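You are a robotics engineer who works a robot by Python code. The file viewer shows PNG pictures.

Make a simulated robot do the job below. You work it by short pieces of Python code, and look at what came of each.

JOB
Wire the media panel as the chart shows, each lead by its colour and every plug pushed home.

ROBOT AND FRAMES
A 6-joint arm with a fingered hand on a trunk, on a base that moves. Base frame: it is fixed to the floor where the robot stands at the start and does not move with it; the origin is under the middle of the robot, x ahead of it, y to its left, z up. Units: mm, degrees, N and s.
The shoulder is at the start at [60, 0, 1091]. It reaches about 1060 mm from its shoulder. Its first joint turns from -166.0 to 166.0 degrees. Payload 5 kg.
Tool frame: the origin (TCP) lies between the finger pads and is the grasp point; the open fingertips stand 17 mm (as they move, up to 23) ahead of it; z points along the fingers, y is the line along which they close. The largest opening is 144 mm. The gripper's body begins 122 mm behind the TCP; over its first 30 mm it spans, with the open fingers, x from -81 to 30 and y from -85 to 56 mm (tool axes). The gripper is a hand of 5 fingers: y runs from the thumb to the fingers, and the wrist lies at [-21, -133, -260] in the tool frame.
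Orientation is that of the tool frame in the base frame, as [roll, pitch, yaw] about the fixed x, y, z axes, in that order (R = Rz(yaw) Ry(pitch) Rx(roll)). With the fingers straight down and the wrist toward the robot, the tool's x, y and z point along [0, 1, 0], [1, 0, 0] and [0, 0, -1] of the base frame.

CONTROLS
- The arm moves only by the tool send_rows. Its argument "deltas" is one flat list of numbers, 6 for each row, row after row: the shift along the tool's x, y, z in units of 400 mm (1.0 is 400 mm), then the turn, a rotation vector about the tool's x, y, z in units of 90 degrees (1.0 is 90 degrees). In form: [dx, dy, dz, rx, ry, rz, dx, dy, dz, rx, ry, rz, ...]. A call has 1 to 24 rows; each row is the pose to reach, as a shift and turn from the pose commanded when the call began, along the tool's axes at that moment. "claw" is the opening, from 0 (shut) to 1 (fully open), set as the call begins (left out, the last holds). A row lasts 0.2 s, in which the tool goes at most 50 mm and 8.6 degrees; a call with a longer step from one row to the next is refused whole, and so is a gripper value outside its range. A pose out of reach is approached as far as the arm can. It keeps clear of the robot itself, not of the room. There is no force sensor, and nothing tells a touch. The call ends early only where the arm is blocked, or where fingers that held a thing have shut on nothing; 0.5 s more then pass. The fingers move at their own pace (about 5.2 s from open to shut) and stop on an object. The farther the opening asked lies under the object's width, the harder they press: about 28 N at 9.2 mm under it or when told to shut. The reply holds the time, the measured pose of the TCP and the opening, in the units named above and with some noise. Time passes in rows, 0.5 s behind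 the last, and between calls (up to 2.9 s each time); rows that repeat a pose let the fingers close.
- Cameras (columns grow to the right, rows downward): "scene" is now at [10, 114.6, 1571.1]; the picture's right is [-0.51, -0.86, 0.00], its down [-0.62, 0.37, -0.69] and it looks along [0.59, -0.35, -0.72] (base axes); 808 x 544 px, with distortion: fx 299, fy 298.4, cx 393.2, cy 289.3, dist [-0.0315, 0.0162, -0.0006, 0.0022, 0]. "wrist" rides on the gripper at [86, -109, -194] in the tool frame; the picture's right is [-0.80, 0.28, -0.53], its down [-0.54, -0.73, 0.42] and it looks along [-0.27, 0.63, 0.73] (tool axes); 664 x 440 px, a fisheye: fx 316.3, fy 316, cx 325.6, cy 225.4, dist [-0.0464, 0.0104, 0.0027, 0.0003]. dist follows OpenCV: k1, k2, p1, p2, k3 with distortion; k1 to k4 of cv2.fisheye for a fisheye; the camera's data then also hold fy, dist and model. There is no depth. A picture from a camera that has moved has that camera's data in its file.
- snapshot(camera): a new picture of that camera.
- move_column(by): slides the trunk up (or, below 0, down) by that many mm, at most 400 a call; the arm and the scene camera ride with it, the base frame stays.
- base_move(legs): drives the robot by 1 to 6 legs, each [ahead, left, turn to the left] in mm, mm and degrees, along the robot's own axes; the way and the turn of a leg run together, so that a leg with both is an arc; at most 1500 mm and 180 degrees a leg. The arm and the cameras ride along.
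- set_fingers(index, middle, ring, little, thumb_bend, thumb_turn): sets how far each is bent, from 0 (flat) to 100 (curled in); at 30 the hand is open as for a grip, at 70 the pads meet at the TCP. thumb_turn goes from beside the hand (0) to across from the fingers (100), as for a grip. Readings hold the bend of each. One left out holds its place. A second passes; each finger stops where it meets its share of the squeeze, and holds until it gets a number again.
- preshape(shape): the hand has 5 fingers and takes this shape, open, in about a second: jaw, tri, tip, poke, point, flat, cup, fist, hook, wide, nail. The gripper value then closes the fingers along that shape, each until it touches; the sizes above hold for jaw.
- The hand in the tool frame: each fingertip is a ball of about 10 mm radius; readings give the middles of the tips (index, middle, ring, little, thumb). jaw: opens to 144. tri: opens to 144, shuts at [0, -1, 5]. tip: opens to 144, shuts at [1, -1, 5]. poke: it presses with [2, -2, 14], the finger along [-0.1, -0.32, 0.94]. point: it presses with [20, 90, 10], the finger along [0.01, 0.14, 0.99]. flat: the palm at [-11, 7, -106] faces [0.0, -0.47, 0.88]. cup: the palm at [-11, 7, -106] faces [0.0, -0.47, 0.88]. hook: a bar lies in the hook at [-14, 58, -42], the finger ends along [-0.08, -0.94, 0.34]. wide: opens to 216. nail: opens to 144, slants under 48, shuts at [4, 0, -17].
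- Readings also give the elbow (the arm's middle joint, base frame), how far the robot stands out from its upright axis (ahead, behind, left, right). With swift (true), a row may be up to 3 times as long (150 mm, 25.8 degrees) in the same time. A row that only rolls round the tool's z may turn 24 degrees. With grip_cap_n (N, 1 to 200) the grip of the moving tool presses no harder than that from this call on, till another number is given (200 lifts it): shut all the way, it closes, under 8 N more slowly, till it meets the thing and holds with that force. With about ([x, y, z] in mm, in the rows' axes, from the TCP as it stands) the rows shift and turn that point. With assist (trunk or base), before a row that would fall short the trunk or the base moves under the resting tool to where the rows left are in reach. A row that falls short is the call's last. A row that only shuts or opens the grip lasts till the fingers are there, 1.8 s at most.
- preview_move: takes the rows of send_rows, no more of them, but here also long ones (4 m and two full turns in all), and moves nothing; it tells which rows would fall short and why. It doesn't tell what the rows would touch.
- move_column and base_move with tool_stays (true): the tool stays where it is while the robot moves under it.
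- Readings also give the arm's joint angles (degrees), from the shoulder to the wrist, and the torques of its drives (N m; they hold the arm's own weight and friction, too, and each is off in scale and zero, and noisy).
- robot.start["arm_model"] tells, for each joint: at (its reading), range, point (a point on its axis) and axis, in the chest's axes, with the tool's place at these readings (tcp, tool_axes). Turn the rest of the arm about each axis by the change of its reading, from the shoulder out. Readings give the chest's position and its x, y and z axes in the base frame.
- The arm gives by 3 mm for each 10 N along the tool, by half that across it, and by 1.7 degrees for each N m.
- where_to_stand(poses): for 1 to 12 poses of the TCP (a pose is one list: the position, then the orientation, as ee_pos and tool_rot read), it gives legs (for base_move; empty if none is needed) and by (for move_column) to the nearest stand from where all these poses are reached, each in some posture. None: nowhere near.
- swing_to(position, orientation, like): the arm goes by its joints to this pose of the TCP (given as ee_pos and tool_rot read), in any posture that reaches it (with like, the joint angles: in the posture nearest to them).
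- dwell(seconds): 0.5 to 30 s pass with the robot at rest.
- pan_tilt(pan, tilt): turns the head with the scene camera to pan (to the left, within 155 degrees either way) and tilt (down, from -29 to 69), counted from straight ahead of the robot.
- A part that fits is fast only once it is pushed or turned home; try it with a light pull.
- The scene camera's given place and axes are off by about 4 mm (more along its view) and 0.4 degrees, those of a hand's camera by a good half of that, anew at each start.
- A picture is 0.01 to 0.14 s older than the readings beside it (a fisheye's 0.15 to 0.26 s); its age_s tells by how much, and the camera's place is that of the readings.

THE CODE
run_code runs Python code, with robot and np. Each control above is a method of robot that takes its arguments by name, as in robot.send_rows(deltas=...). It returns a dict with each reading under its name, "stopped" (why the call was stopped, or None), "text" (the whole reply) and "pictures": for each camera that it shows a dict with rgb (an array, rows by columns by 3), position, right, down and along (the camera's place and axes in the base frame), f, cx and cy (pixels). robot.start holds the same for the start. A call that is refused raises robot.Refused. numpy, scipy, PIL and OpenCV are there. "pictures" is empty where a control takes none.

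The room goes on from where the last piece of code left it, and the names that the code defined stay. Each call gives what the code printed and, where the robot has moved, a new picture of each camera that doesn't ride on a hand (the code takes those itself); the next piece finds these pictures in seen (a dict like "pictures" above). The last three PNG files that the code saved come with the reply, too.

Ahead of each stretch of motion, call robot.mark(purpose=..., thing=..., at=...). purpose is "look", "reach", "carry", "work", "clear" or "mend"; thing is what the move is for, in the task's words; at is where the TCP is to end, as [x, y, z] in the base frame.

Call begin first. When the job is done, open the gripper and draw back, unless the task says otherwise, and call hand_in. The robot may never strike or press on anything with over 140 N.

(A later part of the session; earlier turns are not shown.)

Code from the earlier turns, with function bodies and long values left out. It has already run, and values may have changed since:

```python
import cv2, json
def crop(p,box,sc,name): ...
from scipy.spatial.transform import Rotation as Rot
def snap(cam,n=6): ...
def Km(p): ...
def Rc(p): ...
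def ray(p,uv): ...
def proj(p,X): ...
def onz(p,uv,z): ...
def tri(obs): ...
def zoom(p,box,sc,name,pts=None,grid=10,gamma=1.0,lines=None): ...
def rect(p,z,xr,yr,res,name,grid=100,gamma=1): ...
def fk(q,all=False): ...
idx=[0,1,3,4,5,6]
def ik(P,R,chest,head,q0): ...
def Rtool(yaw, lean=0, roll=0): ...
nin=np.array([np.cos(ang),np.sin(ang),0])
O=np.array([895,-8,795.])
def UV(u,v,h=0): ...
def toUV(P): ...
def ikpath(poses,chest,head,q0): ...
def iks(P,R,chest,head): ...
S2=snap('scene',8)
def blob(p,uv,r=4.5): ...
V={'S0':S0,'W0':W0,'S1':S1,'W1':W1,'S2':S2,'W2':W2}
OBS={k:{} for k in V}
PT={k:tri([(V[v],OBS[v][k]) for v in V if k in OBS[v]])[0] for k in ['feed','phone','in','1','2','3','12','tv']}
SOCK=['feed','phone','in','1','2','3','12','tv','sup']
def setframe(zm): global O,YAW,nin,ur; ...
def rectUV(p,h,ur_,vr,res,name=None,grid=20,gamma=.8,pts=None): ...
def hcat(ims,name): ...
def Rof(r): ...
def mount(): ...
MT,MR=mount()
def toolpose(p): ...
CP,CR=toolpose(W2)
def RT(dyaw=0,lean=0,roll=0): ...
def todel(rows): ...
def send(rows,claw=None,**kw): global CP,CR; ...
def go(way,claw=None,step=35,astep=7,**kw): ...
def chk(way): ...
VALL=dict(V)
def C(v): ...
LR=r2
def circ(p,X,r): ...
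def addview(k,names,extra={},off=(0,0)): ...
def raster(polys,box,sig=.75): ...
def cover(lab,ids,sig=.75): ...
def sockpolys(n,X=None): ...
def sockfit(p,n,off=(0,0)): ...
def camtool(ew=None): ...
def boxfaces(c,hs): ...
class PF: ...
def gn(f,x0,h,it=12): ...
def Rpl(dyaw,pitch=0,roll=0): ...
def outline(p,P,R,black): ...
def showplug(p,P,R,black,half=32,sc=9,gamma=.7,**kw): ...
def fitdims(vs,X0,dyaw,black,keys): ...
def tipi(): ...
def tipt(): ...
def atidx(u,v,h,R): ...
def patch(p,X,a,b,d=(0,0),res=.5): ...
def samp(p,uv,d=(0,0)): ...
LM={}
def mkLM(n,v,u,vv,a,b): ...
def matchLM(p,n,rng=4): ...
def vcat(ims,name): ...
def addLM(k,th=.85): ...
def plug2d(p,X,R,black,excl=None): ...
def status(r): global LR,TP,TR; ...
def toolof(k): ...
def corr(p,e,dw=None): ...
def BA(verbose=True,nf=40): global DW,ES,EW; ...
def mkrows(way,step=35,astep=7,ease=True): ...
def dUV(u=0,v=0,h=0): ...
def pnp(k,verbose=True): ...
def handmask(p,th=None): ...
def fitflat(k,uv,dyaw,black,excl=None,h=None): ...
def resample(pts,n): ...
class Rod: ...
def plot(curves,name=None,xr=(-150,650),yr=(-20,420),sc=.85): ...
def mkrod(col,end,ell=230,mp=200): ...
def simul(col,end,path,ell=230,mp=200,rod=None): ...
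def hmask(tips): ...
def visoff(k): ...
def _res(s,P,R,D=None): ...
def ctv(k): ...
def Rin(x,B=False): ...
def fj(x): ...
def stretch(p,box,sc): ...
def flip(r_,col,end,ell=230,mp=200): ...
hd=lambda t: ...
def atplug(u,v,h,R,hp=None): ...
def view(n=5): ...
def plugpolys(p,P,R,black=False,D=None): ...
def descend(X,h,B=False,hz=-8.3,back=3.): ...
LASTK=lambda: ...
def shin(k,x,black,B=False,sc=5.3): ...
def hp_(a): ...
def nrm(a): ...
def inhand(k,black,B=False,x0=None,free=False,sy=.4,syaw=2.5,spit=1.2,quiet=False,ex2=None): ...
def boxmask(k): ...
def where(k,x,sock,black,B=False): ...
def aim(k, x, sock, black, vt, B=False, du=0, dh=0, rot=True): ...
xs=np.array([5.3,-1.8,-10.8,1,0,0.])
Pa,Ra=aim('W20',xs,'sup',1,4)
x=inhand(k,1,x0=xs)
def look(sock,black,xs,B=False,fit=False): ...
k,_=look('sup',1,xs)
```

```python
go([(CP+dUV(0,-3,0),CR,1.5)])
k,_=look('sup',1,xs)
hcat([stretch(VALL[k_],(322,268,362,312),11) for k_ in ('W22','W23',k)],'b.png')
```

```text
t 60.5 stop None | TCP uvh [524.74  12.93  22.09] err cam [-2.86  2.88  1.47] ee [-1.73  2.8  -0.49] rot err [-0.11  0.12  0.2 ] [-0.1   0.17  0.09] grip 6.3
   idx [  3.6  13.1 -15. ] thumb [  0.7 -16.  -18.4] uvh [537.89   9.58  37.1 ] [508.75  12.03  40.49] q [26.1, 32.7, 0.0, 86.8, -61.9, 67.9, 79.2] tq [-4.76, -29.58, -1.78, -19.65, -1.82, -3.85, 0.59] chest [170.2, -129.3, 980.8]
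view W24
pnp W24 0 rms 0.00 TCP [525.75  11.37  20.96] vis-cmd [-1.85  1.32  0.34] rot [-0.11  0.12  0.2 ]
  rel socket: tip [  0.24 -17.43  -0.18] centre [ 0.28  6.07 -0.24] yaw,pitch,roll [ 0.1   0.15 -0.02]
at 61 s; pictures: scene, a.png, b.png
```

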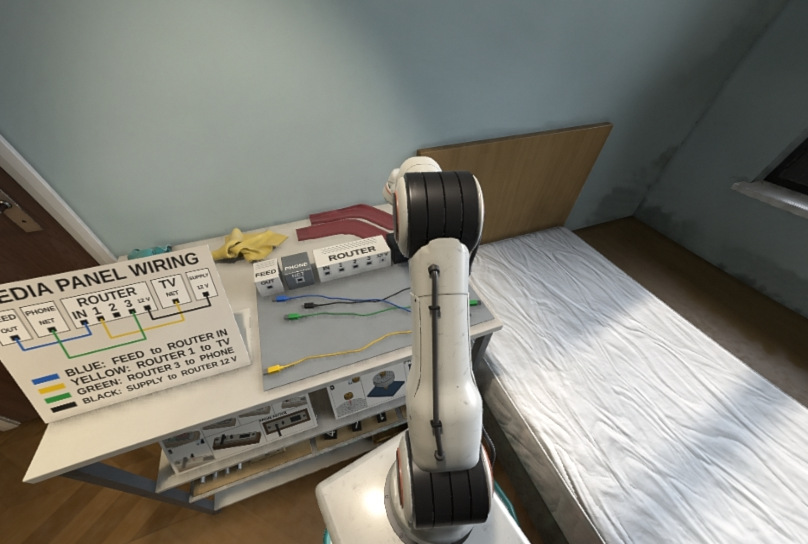

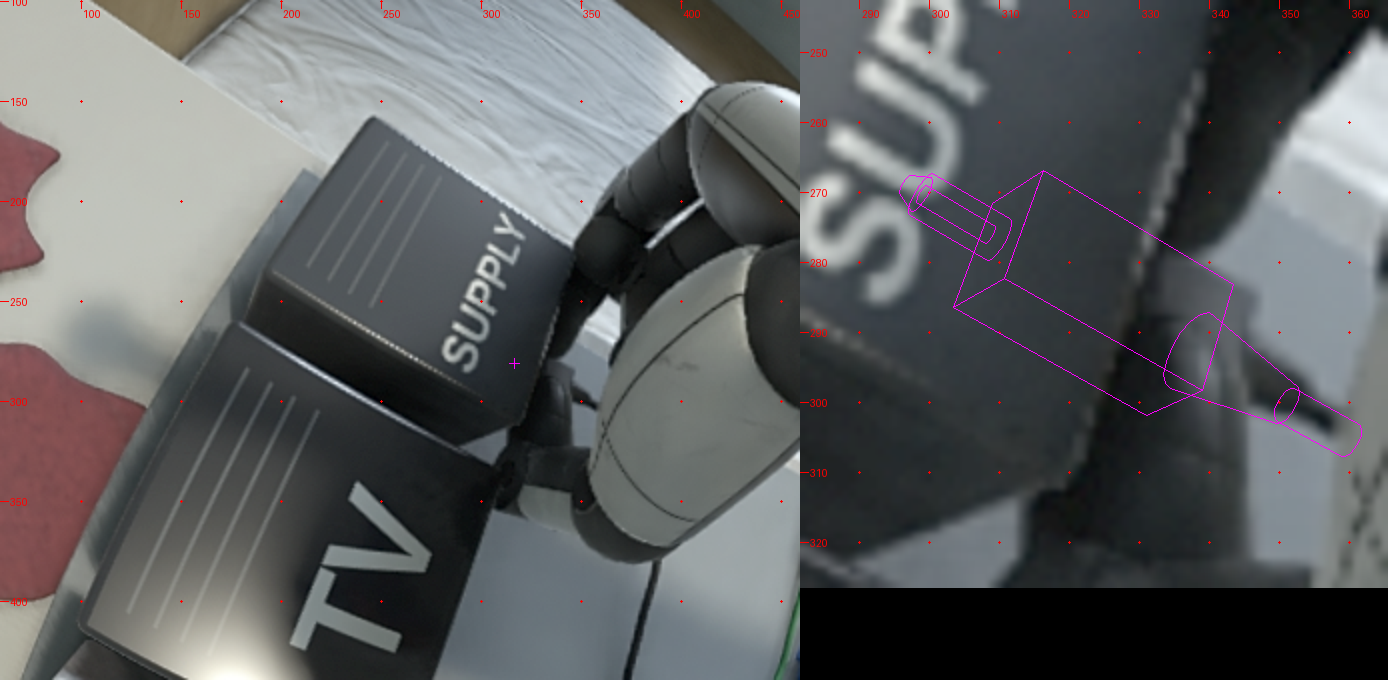

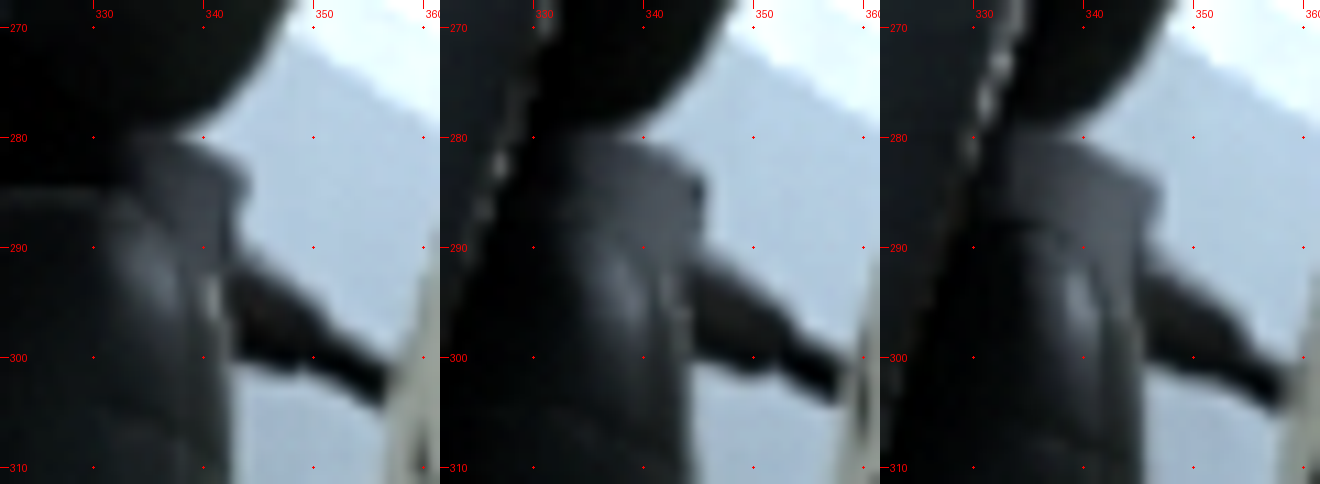

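```python
def locate(k,th=.85,verbose=True):
    OBS[k]={}; p=C(k)
    for n in LM:
        d,s=matchLM(p,n)
        if s>th: OBS[k][n]=proj(p,PT[n])[0]+d
    if len(OBS[k])<2:
        for n in LM:
            d,s=matchLM(p,n,10)
            if s>th: OBS[k][n]=proj(p,PT[n])[0]+d
    pnp(k,False); p=C(k); OBS[k]={}
    for n in LM:
        d,s=matchLM(p,n,1)
        if s>th: OBS[k][n]=proj(p,PT[n])[0]+d
    return pnp(k,verbose)
def look(sock,black,xs,B=False,fit=False):
    k=view(); locate(k); where(k,xs,sock,black,B)
    if fit:
        xs=inhand(k,black,B,x0=xs); where(k,xs,sock,black,B)
    hcat([zoom(VALL[k],(60,100,460,440),2,None,grid=50,gamma=.7,pts=proj(C(k),PT[sock])),shin(k,xs,black,B,sc=7)],'a.png'); return k,xs
def seatview(k,sock,black,vc=12.5,sc=7,half=30):
    return showplug(C(k),PT[sock]+dUV(0,vc,0),Rpl(0),black,half=half,sc=sc,gamma=.55)
locate('W24')
go([(CP+dUV(0,7.3,.5),CR,2.5)])
k,_=look('sup',1,xs)
hcat([seatview(k_,'sup',1) for k_ in ('W23','W24',k)],'b.png')
```

```text
pnp W24 4 rms 0.14 TCP [526.02  15.58  21.72] vis-cmd [-1.58  5.53  1.11] rot [-0.19 -0.05  0.2 ]
t 62.0 stop None | TCP uvh [524.79  15.84  20.62] err cam [-2.81 -1.51 -0.5 ] ee [-2.9  -1.35 -0.79] rot err [-0.17  0.04 -0.07] [-0.1   0.07 -0.31] grip 6.9
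   idx [  3.6  13.1 -15. ] thumb [  2.9 -16.5 -17.7] uvh [537.91  12.4   35.64] [508.3   12.78  38.3 ] q [26.2, 32.0, 0.0, 87.7, -61.9, 67.4, 79.3] tq [1.93, -28.09, -1.49, -14.97, -2.24, -0.24, 0.05] chest [170.3, -128.4, 981.8]
view W25
pnp W25 4 rms 0.11 TCP [524.28  16.97  22.44] vis-cmd [-3.31 -0.39  1.33] rot [-0.27  0.01 -0.2 ]
  rel socket: tip [ -1.45 -11.84   1.24] centre [-1.25 11.66  1.23] yaw,pitch,roll [ 0.5   0.04 -0.17]
at 62 s; pictures: scene, a.png, b.png
```

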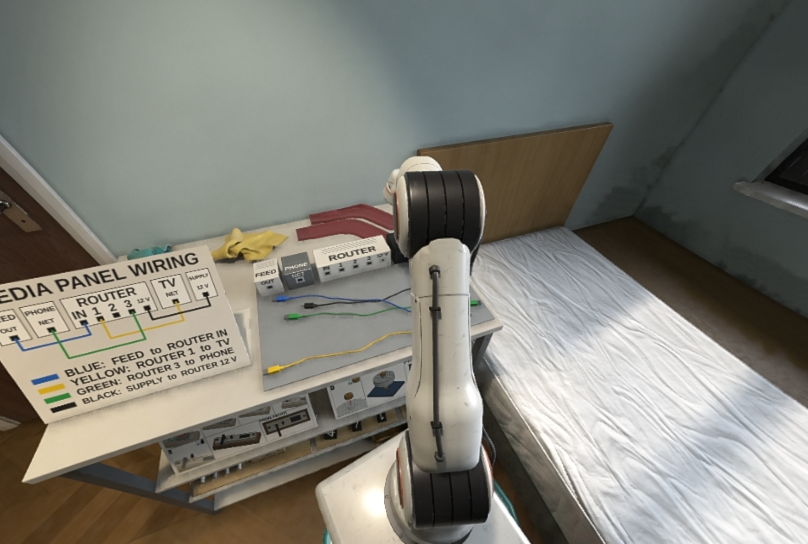

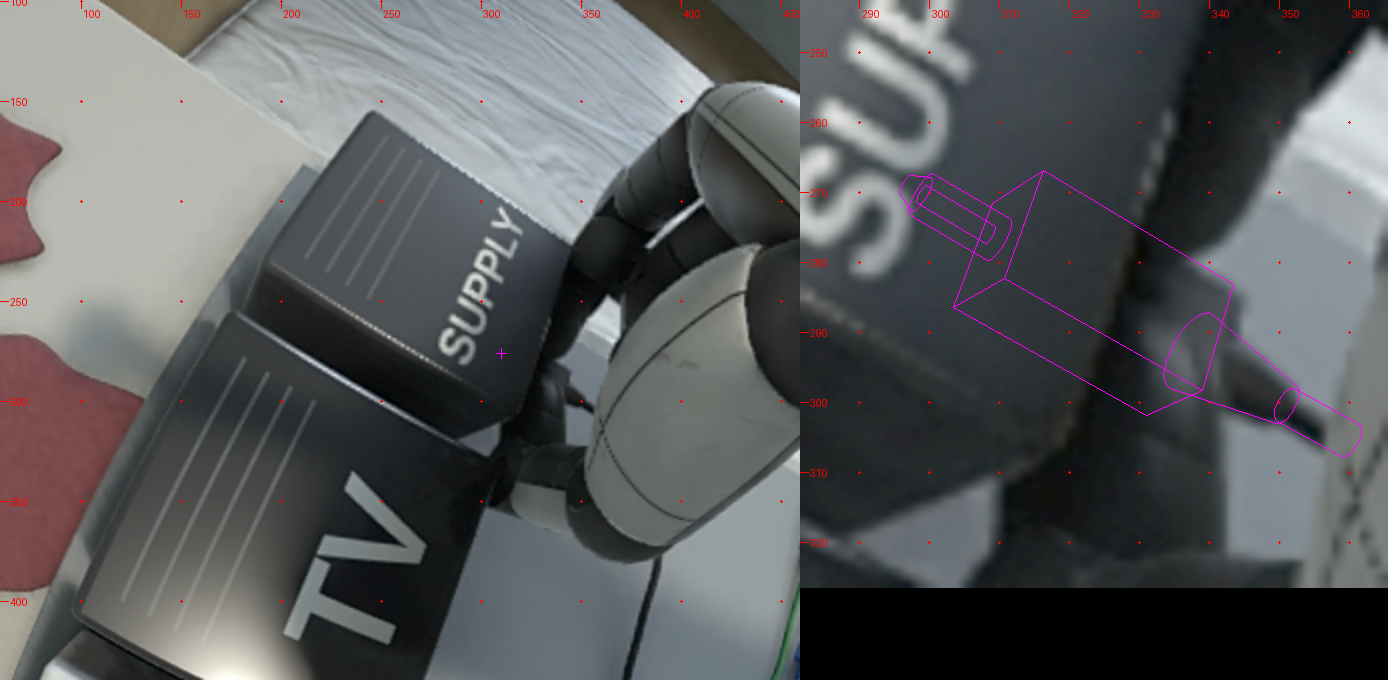

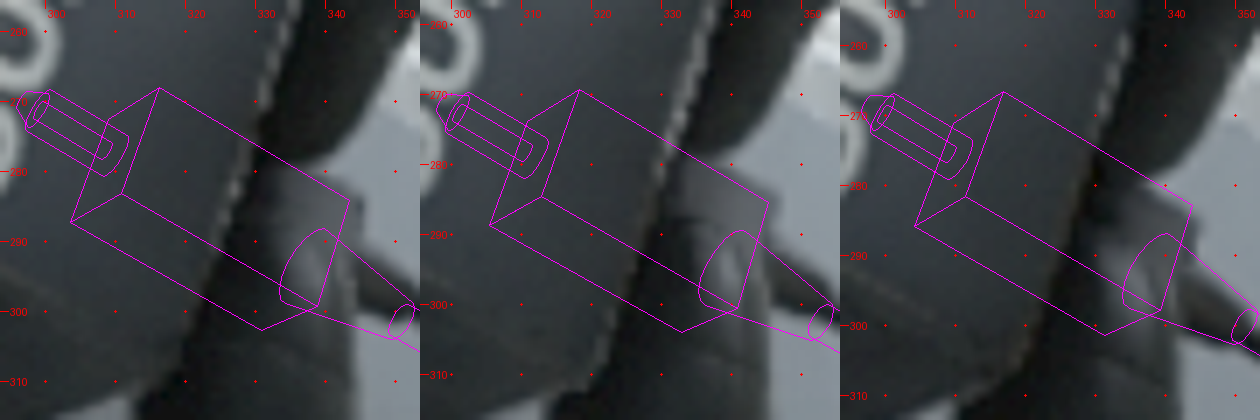

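```python
robot.mark(purpose='clear',thing='right plug of the black lead',at=UV(490,95,95).tolist())
send([(CP,CR)],claw=.17)
go([(CP+dUV(0,8,18),CR,10),(UV(490,95,95),RT(15),30)])
k=view(); locate(k)
zoom(VALL[k],(0,0,664,440),2,'a.png',grid=50,gamma=.7); seatview(k,'sup',1,sc=12).save('b.png')
ct=camtool()
def onx(uv,x): o,d=ray(ct,uv); return o+d*(x-o[0])/d[0]
for n,uv,xx in (('mid PIP W10',(366,226),(-2,-6)),('mid PIP W13',(370,236),(-2,-6)),('mid PIP W15',(374,236),(-2,-6)),('mid DIP W16',(365,272),(-2,-6)),('thumb DIP',(303,346),(12,16)),('thenar',(372,385),(0,10,20))):
    print(n,[onx(uv,x_) for x_ in xx])
for n,a_,b_ in (('chart bottom',('W1',(59,130.5)),('W0',(153.5,113))),): print(n,toUV(onz(C(a_[0]),a_[1],O[2]-3)),toUV(onz(C(b_[0]),b_[1],O[2]-3)))
X,e=tri([(C('S0'),(263.5,229)),(C('S2'),(207.5,245))]); print('chart top',toUV(X),e)
zoom(S2,(180,225,270,385),7,'c.png')
```

```text
t 63.7 stop None | TCP uvh [526.4   17.81  20.44] err cam [-1.2   0.46 -0.67] ee [-2.2   0.86  0.51] rot err [-0.15  0.   -0.18] [-0.2   0.07 -0.31] grip 25.1
   idx [  3.3  23.5 -14.4] thumb [  3.6 -23.6 -18. ] uvh [549.91  14.74  34.87] [502.81  14.01  38.42] q [26.2, 31.9, 0.0, 87.9, -62.0, 67.3, 79.4] tq [-0.28, -28.54, -1.93, -14.94, -2.04, -0.38, 0.04] chest [170.2, -128.5, 981.8]
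t 65.8 stop None | TCP uvh [488.24  95.82  94.4 ] err cam [-1.76  0.82 -0.6 ] ee [-0.94  0.29 -1.98] rot err [-0.04 -0.15  0.1 ] [-0.2  -0.1  -0.01] grip 25.1
   idx [  3.3  23.5 -14.4] thumb [  3.6 -23.6 -18. ] uvh [510.08  86.56 108.81] [464.48  98.37 112.37] q [26.8, 10.2, 0.0, 107.9, -58.2, 57.3, 68.2] tq [0.4, -20.7, -1.71, -16.11, -1.69, -0.65, 0.0] chest [169.8, -128.3, 981.8]
view W26
pnp W26 9 rms 0.14 TCP [489.31  95.63  95.39] vis-cmd [-0.69  0.63  0.39] rot [-0.15 -0.18  0.04]
mid PIP W10 [array([ -2.  ,  48.53, -33.52]), array([ -6.  ,  55.77, -26.26])]
mid PIP W13 [array([ -2.  ,  33.  , -43.24]), array([ -6.  ,  39.54, -36.42])]
mid PIP W15 [array([ -2.  ,  30.11, -48.58]), array([ -6.  ,  36.51, -42.01])]
mid DIP W16 [array([ -2.  ,  -0.86, -48.98]), array([ -6.  ,   4.13, -42.43])]
thumb DIP [array([ 12.  , -55.94, -27.38]), array([ 16.  , -58.89, -36.34])]
thenar [array([  0.  , -78.21, -84.42]), array([ 10.  , -81.96, -97.05]), array([  20.  ,  -85.71, -109.68])]
chart bottom [-69.67 213.32  -3.  ] [-69.15 214.89  -3.  ]
chart top [-70.39  72.81 257.  ] [array([0.07, 0.18]), array([-0.11, -0.24])]
at 66 s; pictures: scene, a.png, b.png, c.png
```

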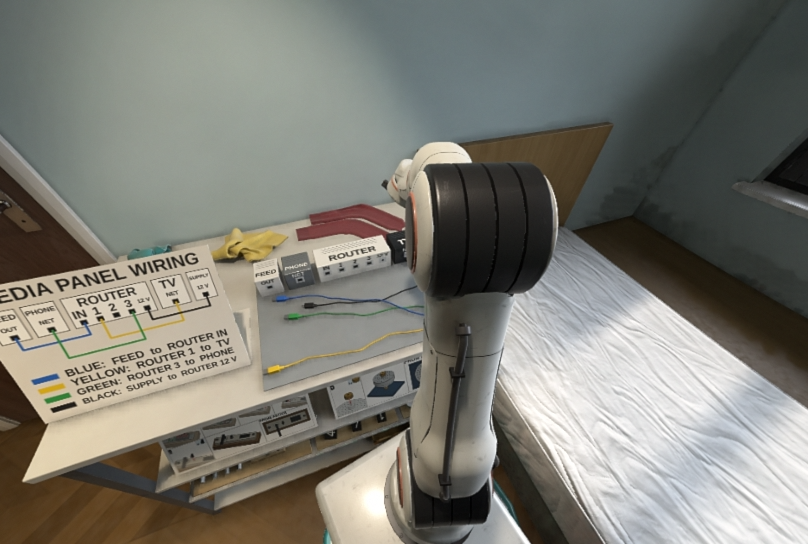

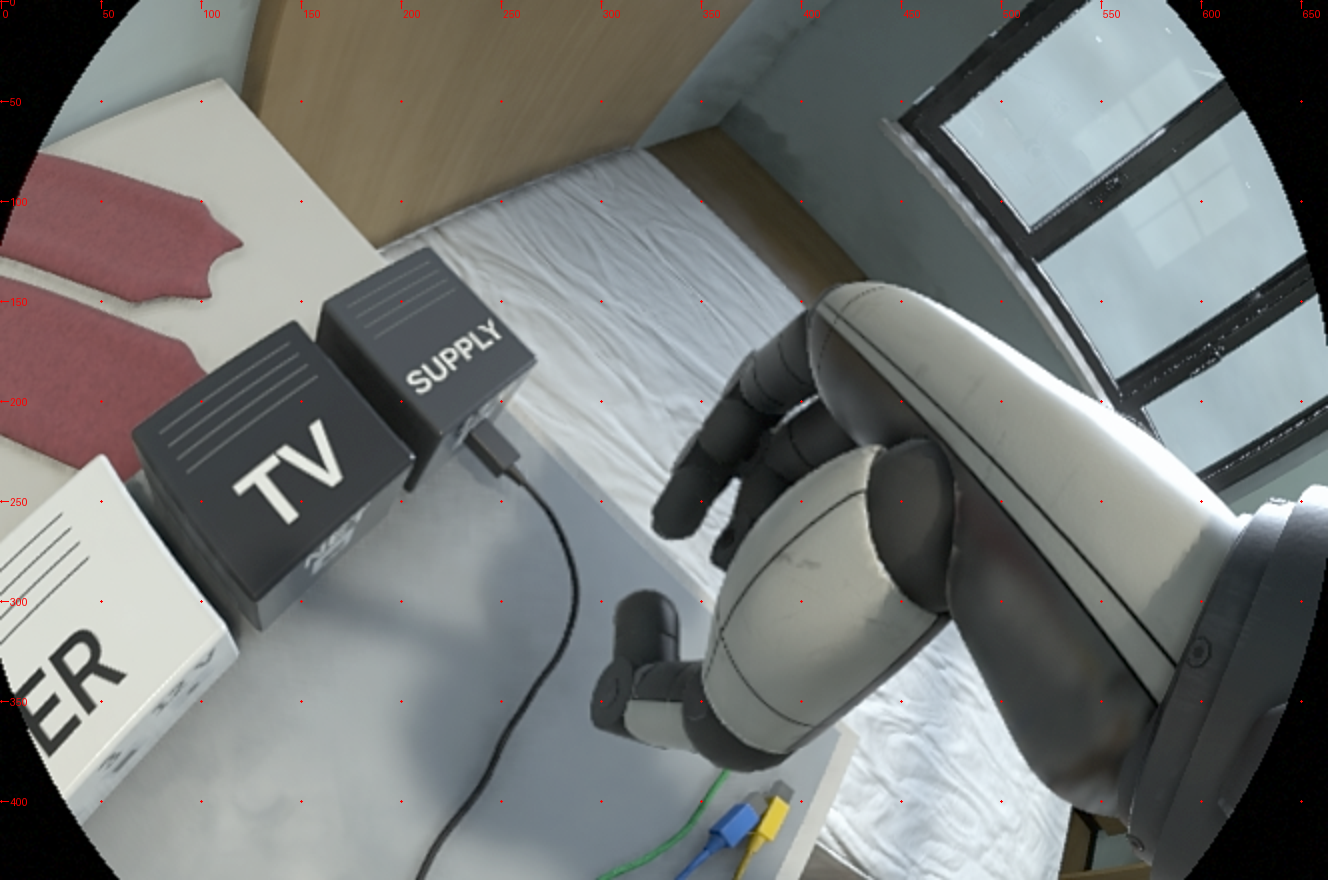

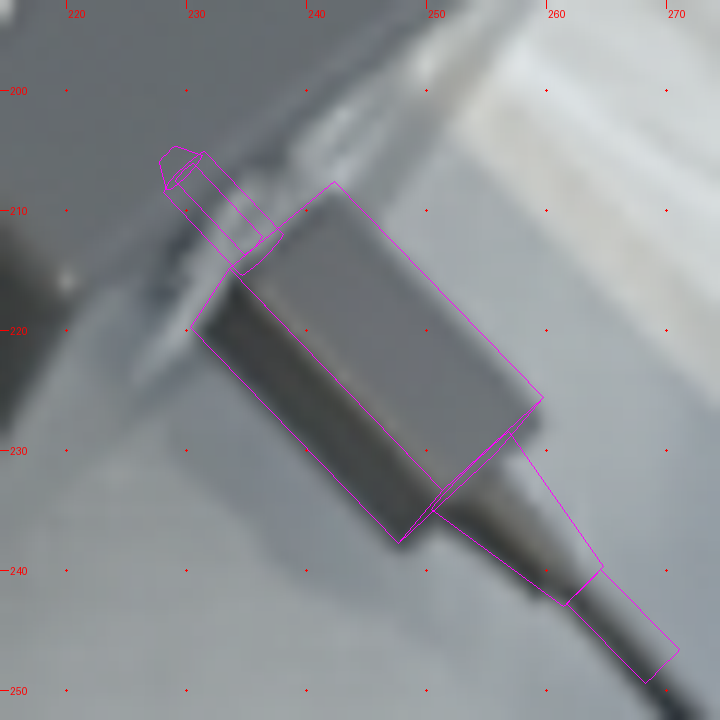

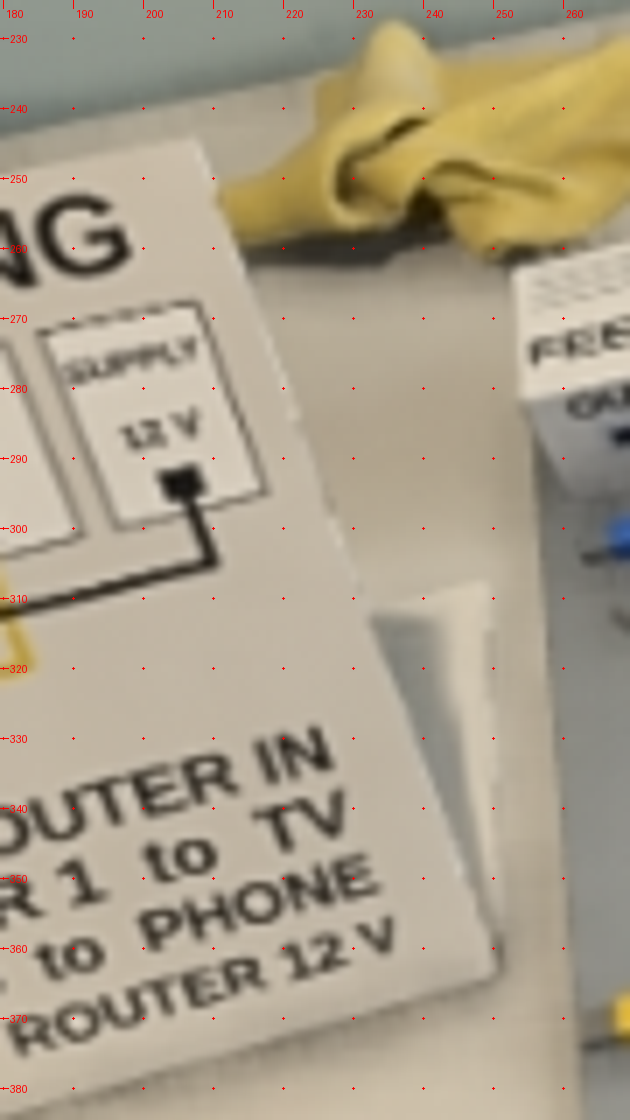

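```python
def ikq(P,R,q0): return ik(P,R,np.array(LR['chest position']),LR['robot x, y, heading'][2],q0)
def fkw(q):
    P,R,pts=fk(q,True); Rz=Rot.from_euler('z',LR['robot x, y, heading'][2],degrees=True).as_matrix(); c=np.array(LR['chest position']); return Rz@P+c,Rz@R,[Rz@p+c for p in pts]
Rw=RT(180,-42); Pw=UV(30,70,75)
for nm,P_,R_ in (('pre',Pw,Rw),('sw0',UV(12,20,12),Rw),('sw1',UV(-10,76,12),Rw),('pick',UV(0,85,-5),RT(270,-24)),('pick280',UV(0,85,-5),RT(280,-24)),('ins',UV(0,15,22),RT(180,-24))):
    print(nm,[s[idx].round(0).tolist() for s in iks(P_,R_,LR['chest position'],-.1)])
qb,e=ikq(Pw,Rw,[-12,20,0,105,-108,-41,57]); qa=np.array(LR['joint angles'])
for s in np.linspace(0,1,9):
    P,R,pts=fkw(qa+s*(qb-qa)); print(toUV(P).round(),'cam',toUV(P+R@MT).round(),'wrist',toUV(pts[5]).round(),'xhead',round(np.degrees(np.arctan2(R[1,0],R[0,0]))-YAW))
```

```text
pre [[1.0, 3.0, 129.0, -84.0, -35.0, 21.0]]
sw0 [[-1.0, 17.0, 122.0, 91.0, 35.0, 169.0], [-1.0, 17.0, 122.0, -72.0, -35.0, 7.0]]
sw1 [[-5.0, 10.0, 131.0, 101.0, 32.0, 163.0], [-5.0, 10.0, 131.0, -63.0, -32.0, -0.0]]
pick [[-2.0, 48.0, 68.0, -16.0, 123.0, 137.0], [-2.0, 48.0, 68.0, -111.0, -123.0, 42.0]]
pick280 [[-4.0, 51.0, 62.0, -26.0, 132.0, 126.0], [-4.0, 51.0, 62.0, -110.0, -132.0, 42.0]]
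ins [[-0.0, 22.0, 105.0, 47.0, 45.0, -143.0], [-0.0, 22.0, 105.0, -109.0, -45.0, 60.0]]
[490.  96.  96.] cam [361.  40. 289.] wrist [366. 151. 356.] xhead 15
[462.  61.  98.] cam [303.  51. 275.] wrist [337. 154. 346.] xhead 35
[422.  29. 100.] cam [250.  74. 259.] wrist [308. 159. 337.] xhead 54
[370.   4. 101.] cam [207. 105. 241.] wrist [281. 166. 328.] xhead 73
[309. -12.  99.] cam [175. 142. 222.] wrist [255. 175. 319.] xhead 93
[241. -15.  96.] cam [155. 179. 205.] wrist [230. 186. 309.] xhead 113
[169.  -3.  91.] cam [144. 213. 188.] wrist [206. 198. 300.] xhead 135
[97. 25. 84.] cam [140. 241. 173.] wrist [184. 213. 291.] xhead 157
[30. 70. 75.] cam [139. 264. 161.] wrist [163. 228. 283.] xhead 180
at 66 s; pictures: none, as the robot has not moved
```

```python
robot.mark(purpose='reach',thing='left plug of the blue lead',at=UV(12,20,14).tolist())
Pw=UV(30,75,78); qb,e=ikq(Pw,Rw,qb)
r=robot.swing_to(position=Pw.tolist(),orientation=Rot.from_matrix(Rw).as_euler('xyz',degrees=True).tolist(),like=qb.tolist()); r.pop('pictures',None)
CP,CR=Pw,Rw; status(r)
k=view(); locate(k,.8)
zoom(VALL[k],(0,0,664,440),2,'a.png',grid=50,gamma=.7,pts=proj(C(k),[PT[n] for n in SOCK[:5]]))
```

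```text
Traceback (most recent call last):
  File "code48", line 4, in <module>
    r=robot.swing_to(position=Pw.tolist(),orientation=Rot.from_matrix(Rw).as_euler('xyz',degrees=True).tolist(),like=qb.tolist()); r.pop('pictures',None)
Refused: it found no way there; nothing moved
at 66 s; pictures: scene
```

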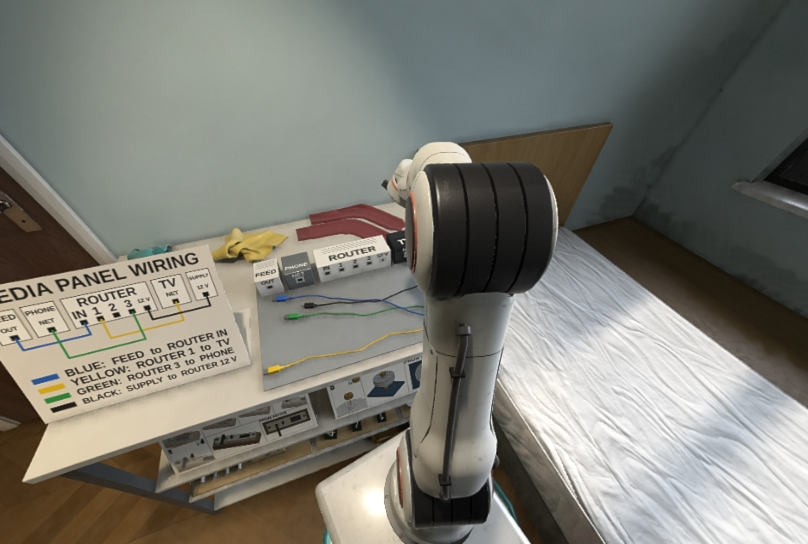

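```python
def swing(P,R,like):
    global CP,CR
    q,e=ikq(P,R,like)
    try: r=robot.swing_to(position=P.tolist(),orientation=Rot.from_matrix(R).as_euler('xyz',degrees=True).tolist(),like=q.tolist())
    except robot.Refused as ex: print('refused',toUV(P),q.round(),ex); return False
    r.pop('pictures',None); CP,CR=P.copy(),R.copy(); status(r); return True
for P_,R_ in ((UV(60,100,100),RT(175,-35)),(UV(120,120,120),RT(160,-30)),(UV(200,120,130),RT(150,-20))):
    if swing(P_,R_,qb):
        k=view(); locate(k,.8)
        zoom(VALL[k],(0,0,664,440),2,'a.png',grid=50,gamma=.7,pts=proj(C(k),[PT[n] for n in SOCK[:5]])); break
```

```text
t 69.9 stop None | TCP uvh [ 61.16 100.4   97.83] err cam [ 1.16  0.4  -2.17] ee [-0.33 -0.3  -0.78] rot err [ 0.34 -0.11  0.08] [ 0.24 -0.1  -0.09] grip 25.1
   idx [  3.3  23.5 -14.4] thumb [  3.6 -23.6 -18. ] uvh [ 36.71 109.17 107.62] [ 83.39 115.8  110.58] q [3.0, -4.5, 0.0, 129.2, -103.9, -37.3, 48.0] tq [0.6, -15.1, -1.56, -15.83, 1.69, 0.27, 0.24] chest [169.4, -127.7, 980.9]
view W27
pnp W27 1 rms 0.02 TCP [ 58.97  99.81 100.09] vis-cmd [-1.03 -0.19  0.09] rot [ 0.26 -0.18  0.08]
at 70 s; pictures: scene, a.png
```

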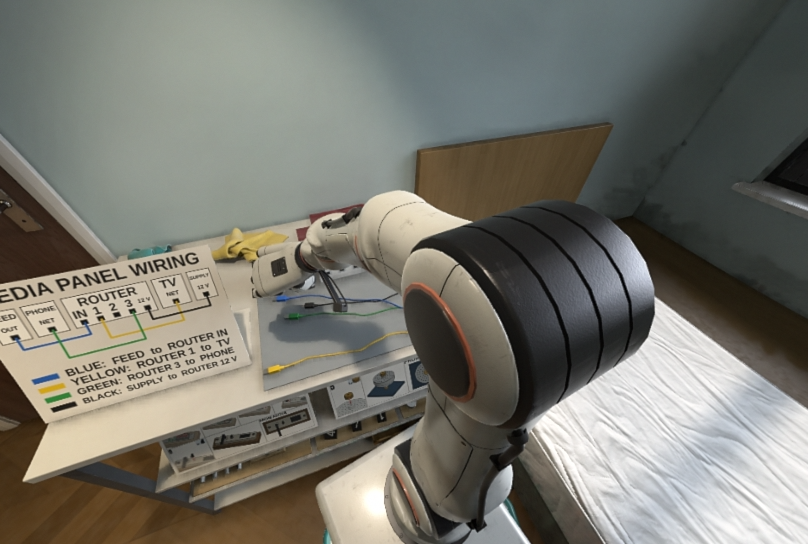

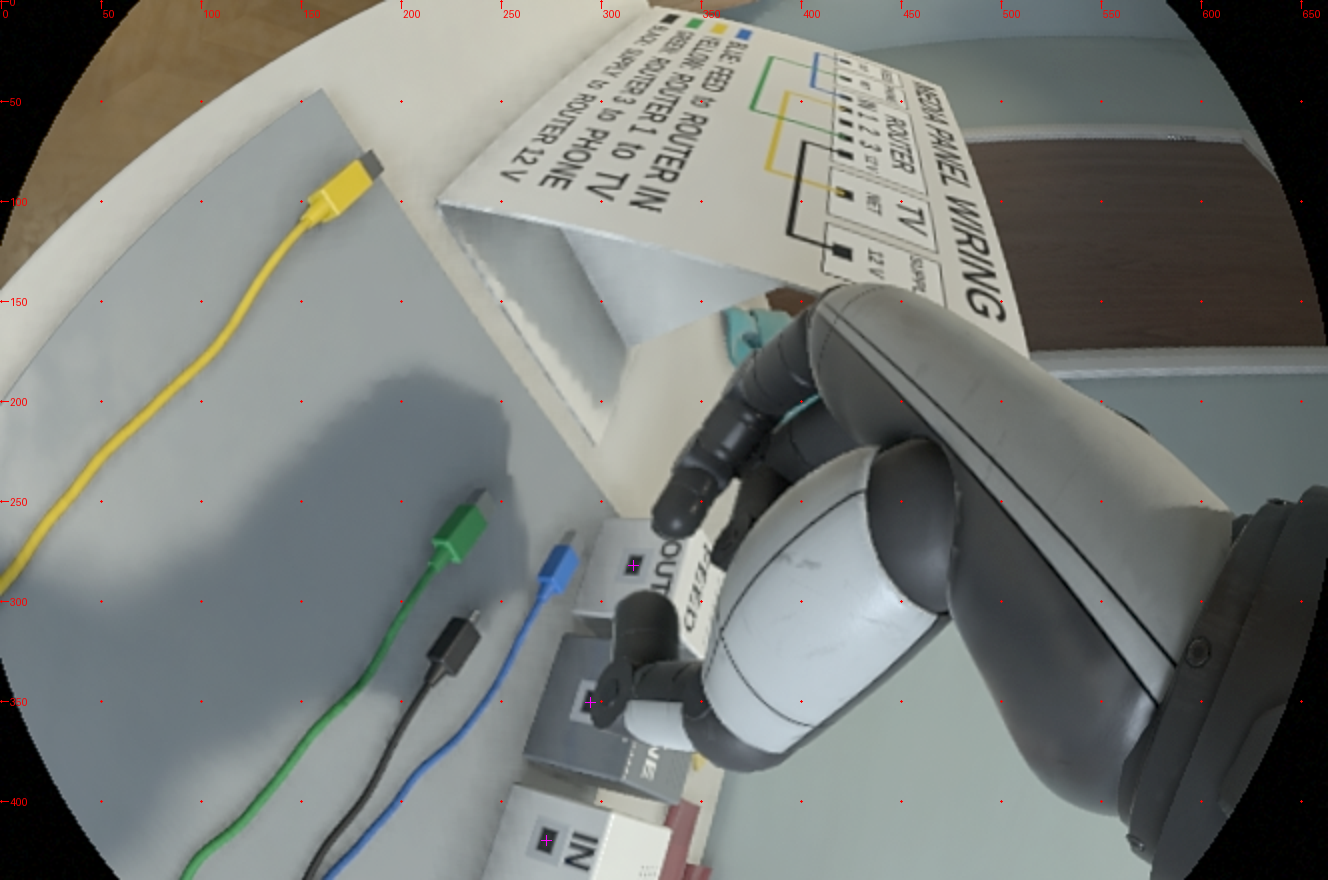

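```python
k='W27'; OBS[k]={}; DW.pop(k,None); p=C(k)
for n in ('feed','in'): OBS[k][n]=sockfit(p,n); print(n,OBS[k][n]-proj(p,PT[n])[0])
OBS[k]['gL']=plug2d(p,PT['gL'],Rpl(74.3),0); print(OBS[k]['gL']-proj(p,PT['gL'])[0])
V[k]=VALL[k]; V['W26']=VALL['W26']; BA()
XbL,hbL=fitflat(k,(279.5,285),73,0); XkL,hkL=fitflat(k,(227,323),75,1); XgL,hgL=fitflat(k,(230,266),75,0); XyL,hyL=fitflat(k,(171,94),88,0)
p=C(k)
hcat([showplug(p,X,Rpl(h),b,sc=5.2) for X,h,b in((XbL,hbL,0),(XkL,hkL,1),(XgL,hgL,0),(XyL,hyL,0))],'a.png')
rectUV(p,5,(-80,220),(-20,280),.33,'b.png',grid=20)
zoom(snap('scene'),(235,200,375,330),8,'c.png',gamma=.8)
```

```text
feed [-0.75  0.37]
Traceback (most recent call last):
  File "code50", line 3, in <module>
    for n in ('feed','in'): OBS[k][n]=sockfit(p,n); print(n,OBS[k][n]-proj(p,PT[n])[0])
                                      ~~~~~~~^^^^^
  File "code14", line 31, in sockfit
    best=min([np.array(off)+[a,b] for a in range(-3,4) for b in range(-3,4)],key=cost).astype(float)
         ~~~^^^^^^^^^^^^^^^^^^^^^^^^^^^^^^^^^^^^^^^^^^^^^^^^^^^^^^^^^^^^^^^^^^^^^^^^^^
  File "code14", line 29, in cost
    co=np.linalg.lstsq(A*w[:,None],g.ravel()*w,rcond=None)[0]; m=(g.ravel()*w*w).sum()/(w*w).sum()
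                                   ~~~~~~~~~^~
ValueError: operands could not be broadcast together with shapes (1638,) (1716,)
at 70 s; pictures: none, as the robot has not moved
```

```python
def sockfit(p,n,off=(0,0),ex=None,ret=False):
    o,pl,ho=[proj(p,x) for x in sockpolys(n)]; c=proj(p,PT[n])[0]
    box=np.r_[np.maximum(np.floor(o.min(0)+off)-5,0),np.minimum(np.ceil(o.max(0)+off)+6,p['rgb'].shape[1::-1])].astype(int); g=p['rgb'][box[1]:box[3],box[0]:box[2]].astype(float).mean(2)
    ok=np.ones(g.shape) if ex is None else ~ex[box[1]:box[3],box[0]:box[2]]
    def cost(d):
        cv=cover(raster([(1,o+d),(2,pl+d),(3,ho+d)],box),[1,2,3]); w=(np.clip(cv.sum(2)*4-3,0,1)*ok).ravel(); A=cv.reshape(-1,3); A=A/np.maximum(A.sum(1,keepdims=True),1e-6)
        co=np.linalg.lstsq(A*w[:,None],g.ravel()*w,rcond=None)[0]; m=(g.ravel()*w*w).sum()/(w*w).sum()
        return (((A@co-g.ravel())*w)**2).sum()/(((g.ravel()-m)*w)**2).sum()+(1 if co[2]>co[1] else 0)
    best=min([np.array(off)+[a,b] for a in range(-3,4) for b in range(-3,4)],key=cost).astype(float)
    for st in (.5,.25,.12): best=min([best+[a*st,b*st] for a in(-1,0,1) for b in(-1,0,1)],key=cost)
    return (c+best,cost(best)) if ret else c+best
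k='W27'; OBS[k]={}; DW.pop(k,None); p=C(k)
for n in ('feed','in'): OBS[k][n]=sockfit(p,n); print(n,OBS[k][n]-proj(p,PT[n])[0])
OBS[k]['gL']=plug2d(p,PT['gL'],Rpl(74.3),0); print(OBS[k]['gL']-proj(p,PT['gL'])[0])
V[k]=VALL[k]; V['W26']=VALL['W26']; BA()
XbL,hbL=fitflat(k,(279.5,285),73,0); XkL,hkL=fitflat(k,(227,323),75,1); XgL,hgL=fitflat(k,(230,266),75,0); XyL,hyL=fitflat(k,(171,94),88,0)
p=C(k)
hcat([showplug(p,X,Rpl(h),b,sc=5.2) for X,h,b in((XbL,hbL,0),(XkL,hkL,1),(XgL,hgL,0),(XyL,hyL,0))],'a.png')
rectUV(p,5,(-80,220),(-20,280),.33,'b.png',grid=20)
zoom(snap('scene'),(235,200,375,330),8,'c.png',gamma=.8)
```

```text
feed [-0.75  0.37]
in [-0.87  0.25]
[-0.38 -0.06]
W8 rms 0.06 max Ltv1 0.13 [-0.91 -0.15  0.74 -0.05  0.06  0.  ]
W20 rms 0.09 max Ltv2 0.23 [ 0.55 -0.1  -0.29 -0.26  0.02 -0.43]
W21 rms 0.12 max Ltv2 0.21 [-0.23  0.6   0.07  0.01  0.04  0.13]
W27 rms 0.06 max gL 0.12 [ 0.14 -0.05  0.09 -0.03 -0.06  0.05]
W26 rms 0.08 max Lr4 0.2 [-0.45 -0.11  0.51 -0.09  0.    0.05]
EW [-0.17  1.62 -0.42  0.07 -0.02  0.2  -0.36  0.07  0.34  0.13  0.12] [0.69 0.57 1.09 0.13 0.13 0.11 0.23 0.07 0.8  0.71 0.1 ] cost 80.52998044245575
feed [872.17 -12.93 840.39] [1.19 0.99 1.04]
in [ 842.35 -178.98  840.38] [0.82 0.67 1.04]
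12 [ 811.29 -352.02  840.38] [0.57 0.52 1.04]
sup [ 779.76 -528.31  840.4 ] [0.56 0.65 1.04]
pitch 43.9527565651824 top 64.14882921674189 bR [499.41  31.31   4.51]
plug at [22.02 31.22  4.51] heading 77.3 rms 1.55
plug at [94.26 84.65  4.51] heading 73.4 rms 1.34
plug at [ 47.26 109.2    4.51] heading 75.2 rms 0.92
plug at [-18.24 255.66   4.51] heading 89.0 rms 1.80
at 70 s; pictures: a.png, b.png, c.png
```

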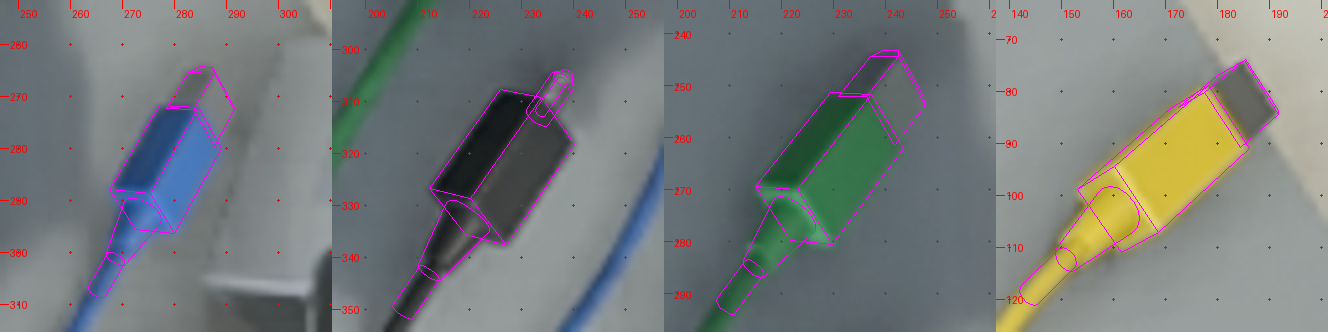

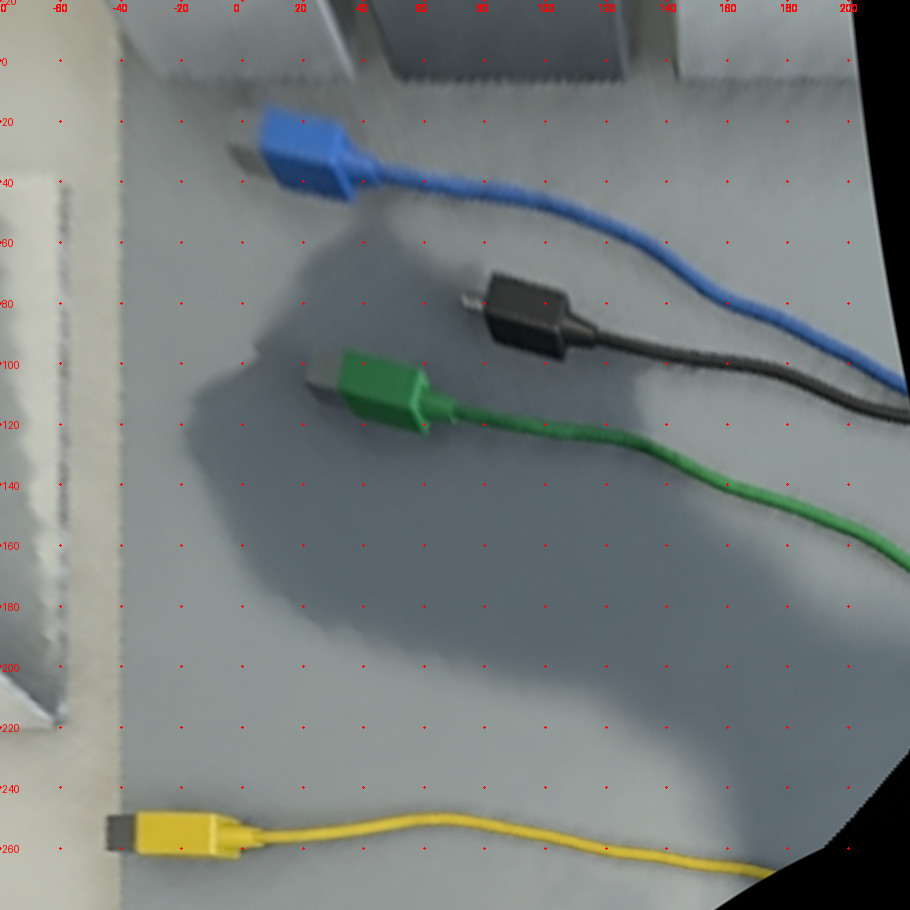

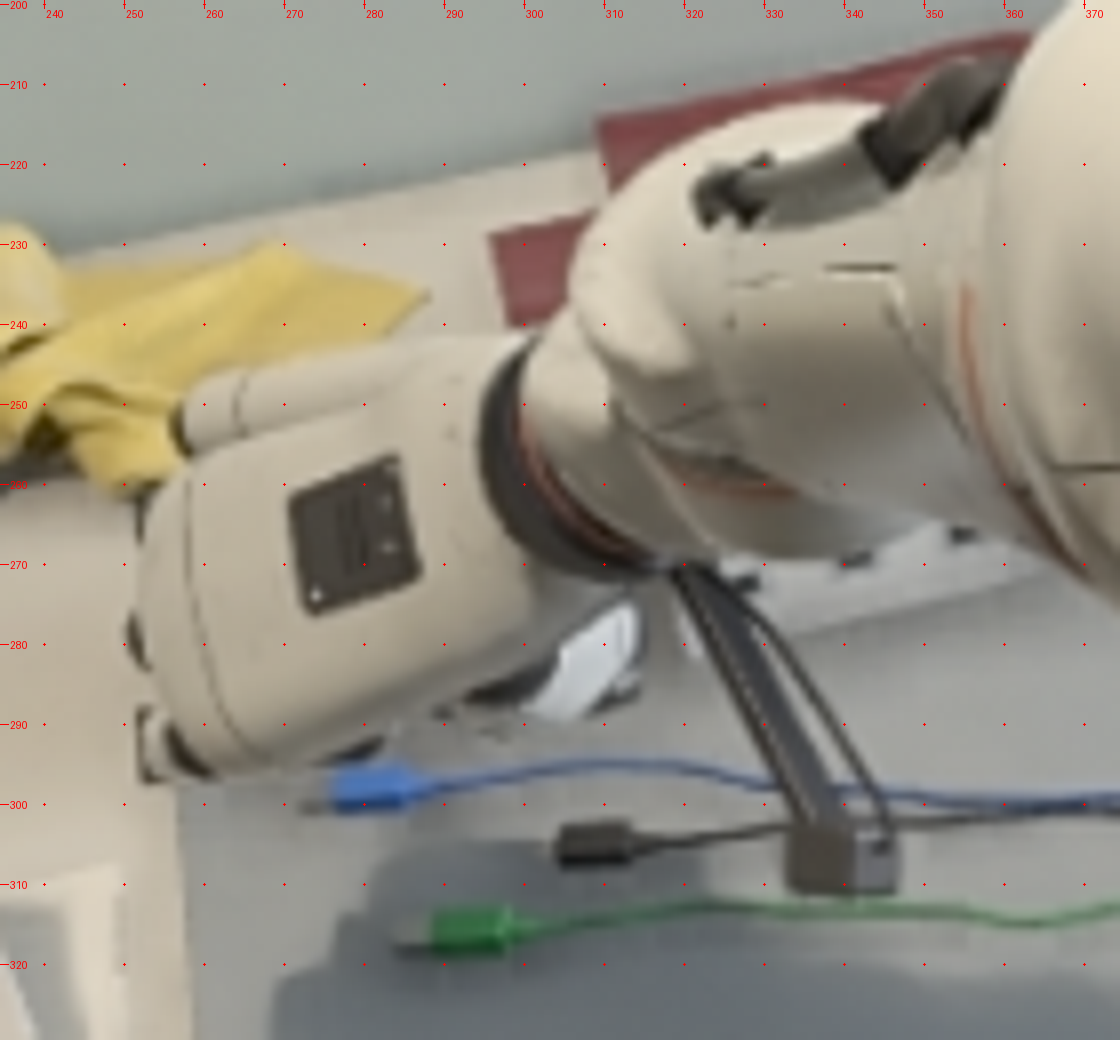

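```python
ct=camtool()
for n,uv,xx in (('idx DIP',(349,228),(4,7)),('idx PIP',(369,203),(6,9)),('idx MCP',(412,163),(8,12))): print(n,[onx(uv,x_) for x_ in xx])
def handS(wide=False):
    S=[]
    def seg(pts,r,nm):
        pts=np.array(pts,float)
        for a,b in zip(pts[:-1],pts[1:]):
            for t in np.linspace(0,1,7): S.append((a+t*(b-a),r,nm))
    if wide:
        seg([(5,34,6),(6,44,-14),(8,54,-45),(10,42,-92)],10,'index'); seg([(0,-36,4),(0,-44,-22),(5,-58,-68)],11.5,'thumb')
    else:
        seg([(3,24,-15),(5,44,-28),(7,54,-55),(10,42,-95)],10,'index'); seg([(3,-24,-18),(3,-57,-32),(5,-62,-78)],11.5,'thumb')
    seg([(-13,-6,-68),(-15,3,-43),(-15,36,-40),(-14,42,-92)],10,'middle'); seg([(-36,-9,-78),(-38,0,-52),(-39,32,-50),(-38,38,-98)],10,'ring'); seg([(-52,-11,-88),(-56,-2,-64),(-62,24,-62),(-68,26,-105)],10,'little')
    seg([(5,-58,-92),(8,-48,-120)],23,'thenar')
    for x in (8,-15,-40): seg([(x,40,-102),(x*.6-8,-45,-165)],19,'palm')
    seg([(-67,24,-108),(-55,-45,-165)],15,'palm'); seg([(-21,-62,-165),(-21,-133,-260)],40,'wrist'); seg([(89,-115,-202),(10,-85,-195)],16,'camera')
    return np.array([s[0] for s in S]),np.array([s[1] for s in S]),[s[2] for s in S]
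BOXES=[(-33,35),(46,128),(143,370),(385,473),(489,558)]
def clear(P,R,wide=False):
    c,r,nm=handS(wide); X=np.array([toUV(P+R@x) for x in c])
    db=np.min([np.linalg.norm(np.maximum(np.maximum(np.array([a,-84,-5])-X,X-np.array([b,0,64])),0),axis=1) for a,b in BOXES],0)-r
    a=np.array([214,0.]);b=np.array([73,257.]);t=np.clip((X[:,1:]-a)@(b-a)/((b-a)@(b-a)),0,1); dc=np.hypot(np.linalg.norm(X[:,1:]-a-t[:,None]*(b-a),axis=1),np.maximum(X[:,0]+69,0))-r
    dm=X[:,2]-r
    return db.min(),nm[db.argmin()],dc.min(),nm[dc.argmin()],dm.min(),nm[dm.argmin()]
def clrpath(way,wide=False):
    o=[clear(P,R,wide) for P,R in mkrows(way)]
    for j,t in ((0,'box'),(2,'chart'),(4,'mat')):
        i=int(np.argmin([x[j] for x in o])); print(t,round(o[i][j],1),o[i][j+1],'row',i,end=' | ')
    print()
tw=np.array([0,-36,4.])
R0=RT(180,-42);R1=RT(185,-28)
way=[(UV(46.5,24,34)-R0@tw,R0),(UV(46.5,20.5,11)-R0@tw,R0,8),(UV(43,28,11)-R0@tw,R0,8),(UV(24,71,11)-R1@tw,R1,10)]
for w in way: print(clear(w[0],w[1],True))
clrpath(way,True); chk(way)
for u,v,h_,ln in ((3,82,85,-24),(3,82,95,-24),(3,82,85,-18),(0,14,0,-24),(0,14,0,-18),(0,50,45,-24),(0,50,45,-18)):
    R_=RT(h_+180,ln); print(u,v,h_,ln,clear(UV(u,v,4.5 if v>60 else 32)-R_@[2,0,-11],R_))
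```

```text
idx DIP [array([  4.  ,  50.49, -18.41]), array([  7.  ,  44.58, -24.8 ])]
idx PIP [array([  6.  ,  60.9 , -43.11]), array([  9.  ,  54.46, -48.73])]
idx MCP [array([  8.  ,  65.72, -91.88]), array([ 12.  ,  56.67, -97.05])]
(np.float64(12.499999999999975), 'thumb', np.float64(42.78651238035166), 'palm', np.float64(19.16805731725094), 'index')
(np.float64(8.999999999999986), 'thumb', np.float64(54.212646023412915), 'palm', np.float64(-3.831942682749059), 'index')
(np.float64(16.660255680657507), 'thumb', np.float64(46.7907660445599), 'palm', np.float64(-3.831942682749059), 'index')
(np.float64(52.994691400115045), 'little', np.float64(11.885295616536393), 'palm', np.float64(-3.1132529996473295), 'index')
box 9.1 thumb row 5 | chart 11.9 palm row 13 | mat -3.9 index row 7 | 
rows 14 end q [  -2.   15.    0.  118. -100.  -42.   44.] max joint step 11.7 max err 0.0 min q6 -42.0
3 82 85 -24 (np.float64(7.479395653726442), 'thenar', np.float64(45.16572215047072), 'palm', np.float64(-2.252554812505423), 'index')
3 82 95 -24 (np.float64(1.9384986376560533), 'thenar', np.float64(46.34219405986088), 'palm', np.float64(-2.252554812505423), 'index')
3 82 85 -18 (np.float64(8.413494599499128), 'thenar', np.float64(38.28407340328836), 'palm', np.float64(-2.0047909291943142), 'index')
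0 14 0 -24 (np.float64(0.6331339522753421), 'middle', np.float64(68.97350069837414), 'palm', np.float64(25.247445187494577), 'index')
0 14 0 -18 (np.float64(-2.9296433645804694), 'middle', np.float64(74.72188924977503), 'palm', np.float64(25.495209070805686), 'index')
0 50 45 -24 (np.float64(4.880618668382972), 'thumb', np.float64(49.864704120128664), 'palm', np.float64(25.247445187494577), 'index')
0 50 45 -18 (np.float64(3.4623685417613146), 'thumb', np.float64(51.86796726904217), 'palm', np.float64(25.495209070805686), 'index')
at 70 s; pictures: none, as the robot has not moved
```

```python
R0=RT(180,-40)
go([(UV(46.5,24,32)-R0@tw,R0)],claw=.34,step=18)
print(LR['fingertips'])
k=view(); p=C(k); OBS[k]={}
for n in ('feed','phone','in'):
    try:
        uv,c=sockfit(p,n,ret=True); print(n,uv-proj(p,PT[n])[0],c)
    except Exception as ex: print(n,ex)
zoom(VALL[k],(0,0,664,440),2,'a.png',grid=50,gamma=.7,pts=proj(C(k),[PT[n] for n in SOCK[:5]]),lines=outline(p,XbL,Rpl(hbL),0))
```

```text
t 72.0 stop None | TCP uvh [11.13 26.94 35.  ] err cam [ 0.63  0.37 -0.06] ee [-0.39  1.05  0.96] rot err [0.13 0.07 0.02] [ 0.16  0.3  -0.05] grip 44.8
   idx [  2.6  34.4 -15.8] thumb [  1.9 -35.5 -16.9] uvh [-23.31  39.01  45.4 ] [46.59 39.3  46.79] q [-0.6, 13.5, 0.0, 120.6, -82.6, -34.4, 19.9] tq [0.71, -21.16, -1.72, -14.36, 1.56, -0.86, 0.2] chest [169.8, -127.7, 980.9]
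[[2.6, 34.4, -15.8], [-13.5, -5.7, -66.7], [-34.9, -9.4, -78.0], [-51.1, -11.7, -88.5], [1.9, -35.5, -16.9]]
view W28
feed [-0.12 -0.37] 0.056494931330814915
phone [-0.12  0.62] 0.37423181312520704
in negative dimensions are not allowed
at 72 s; pictures: scene, a.png
```

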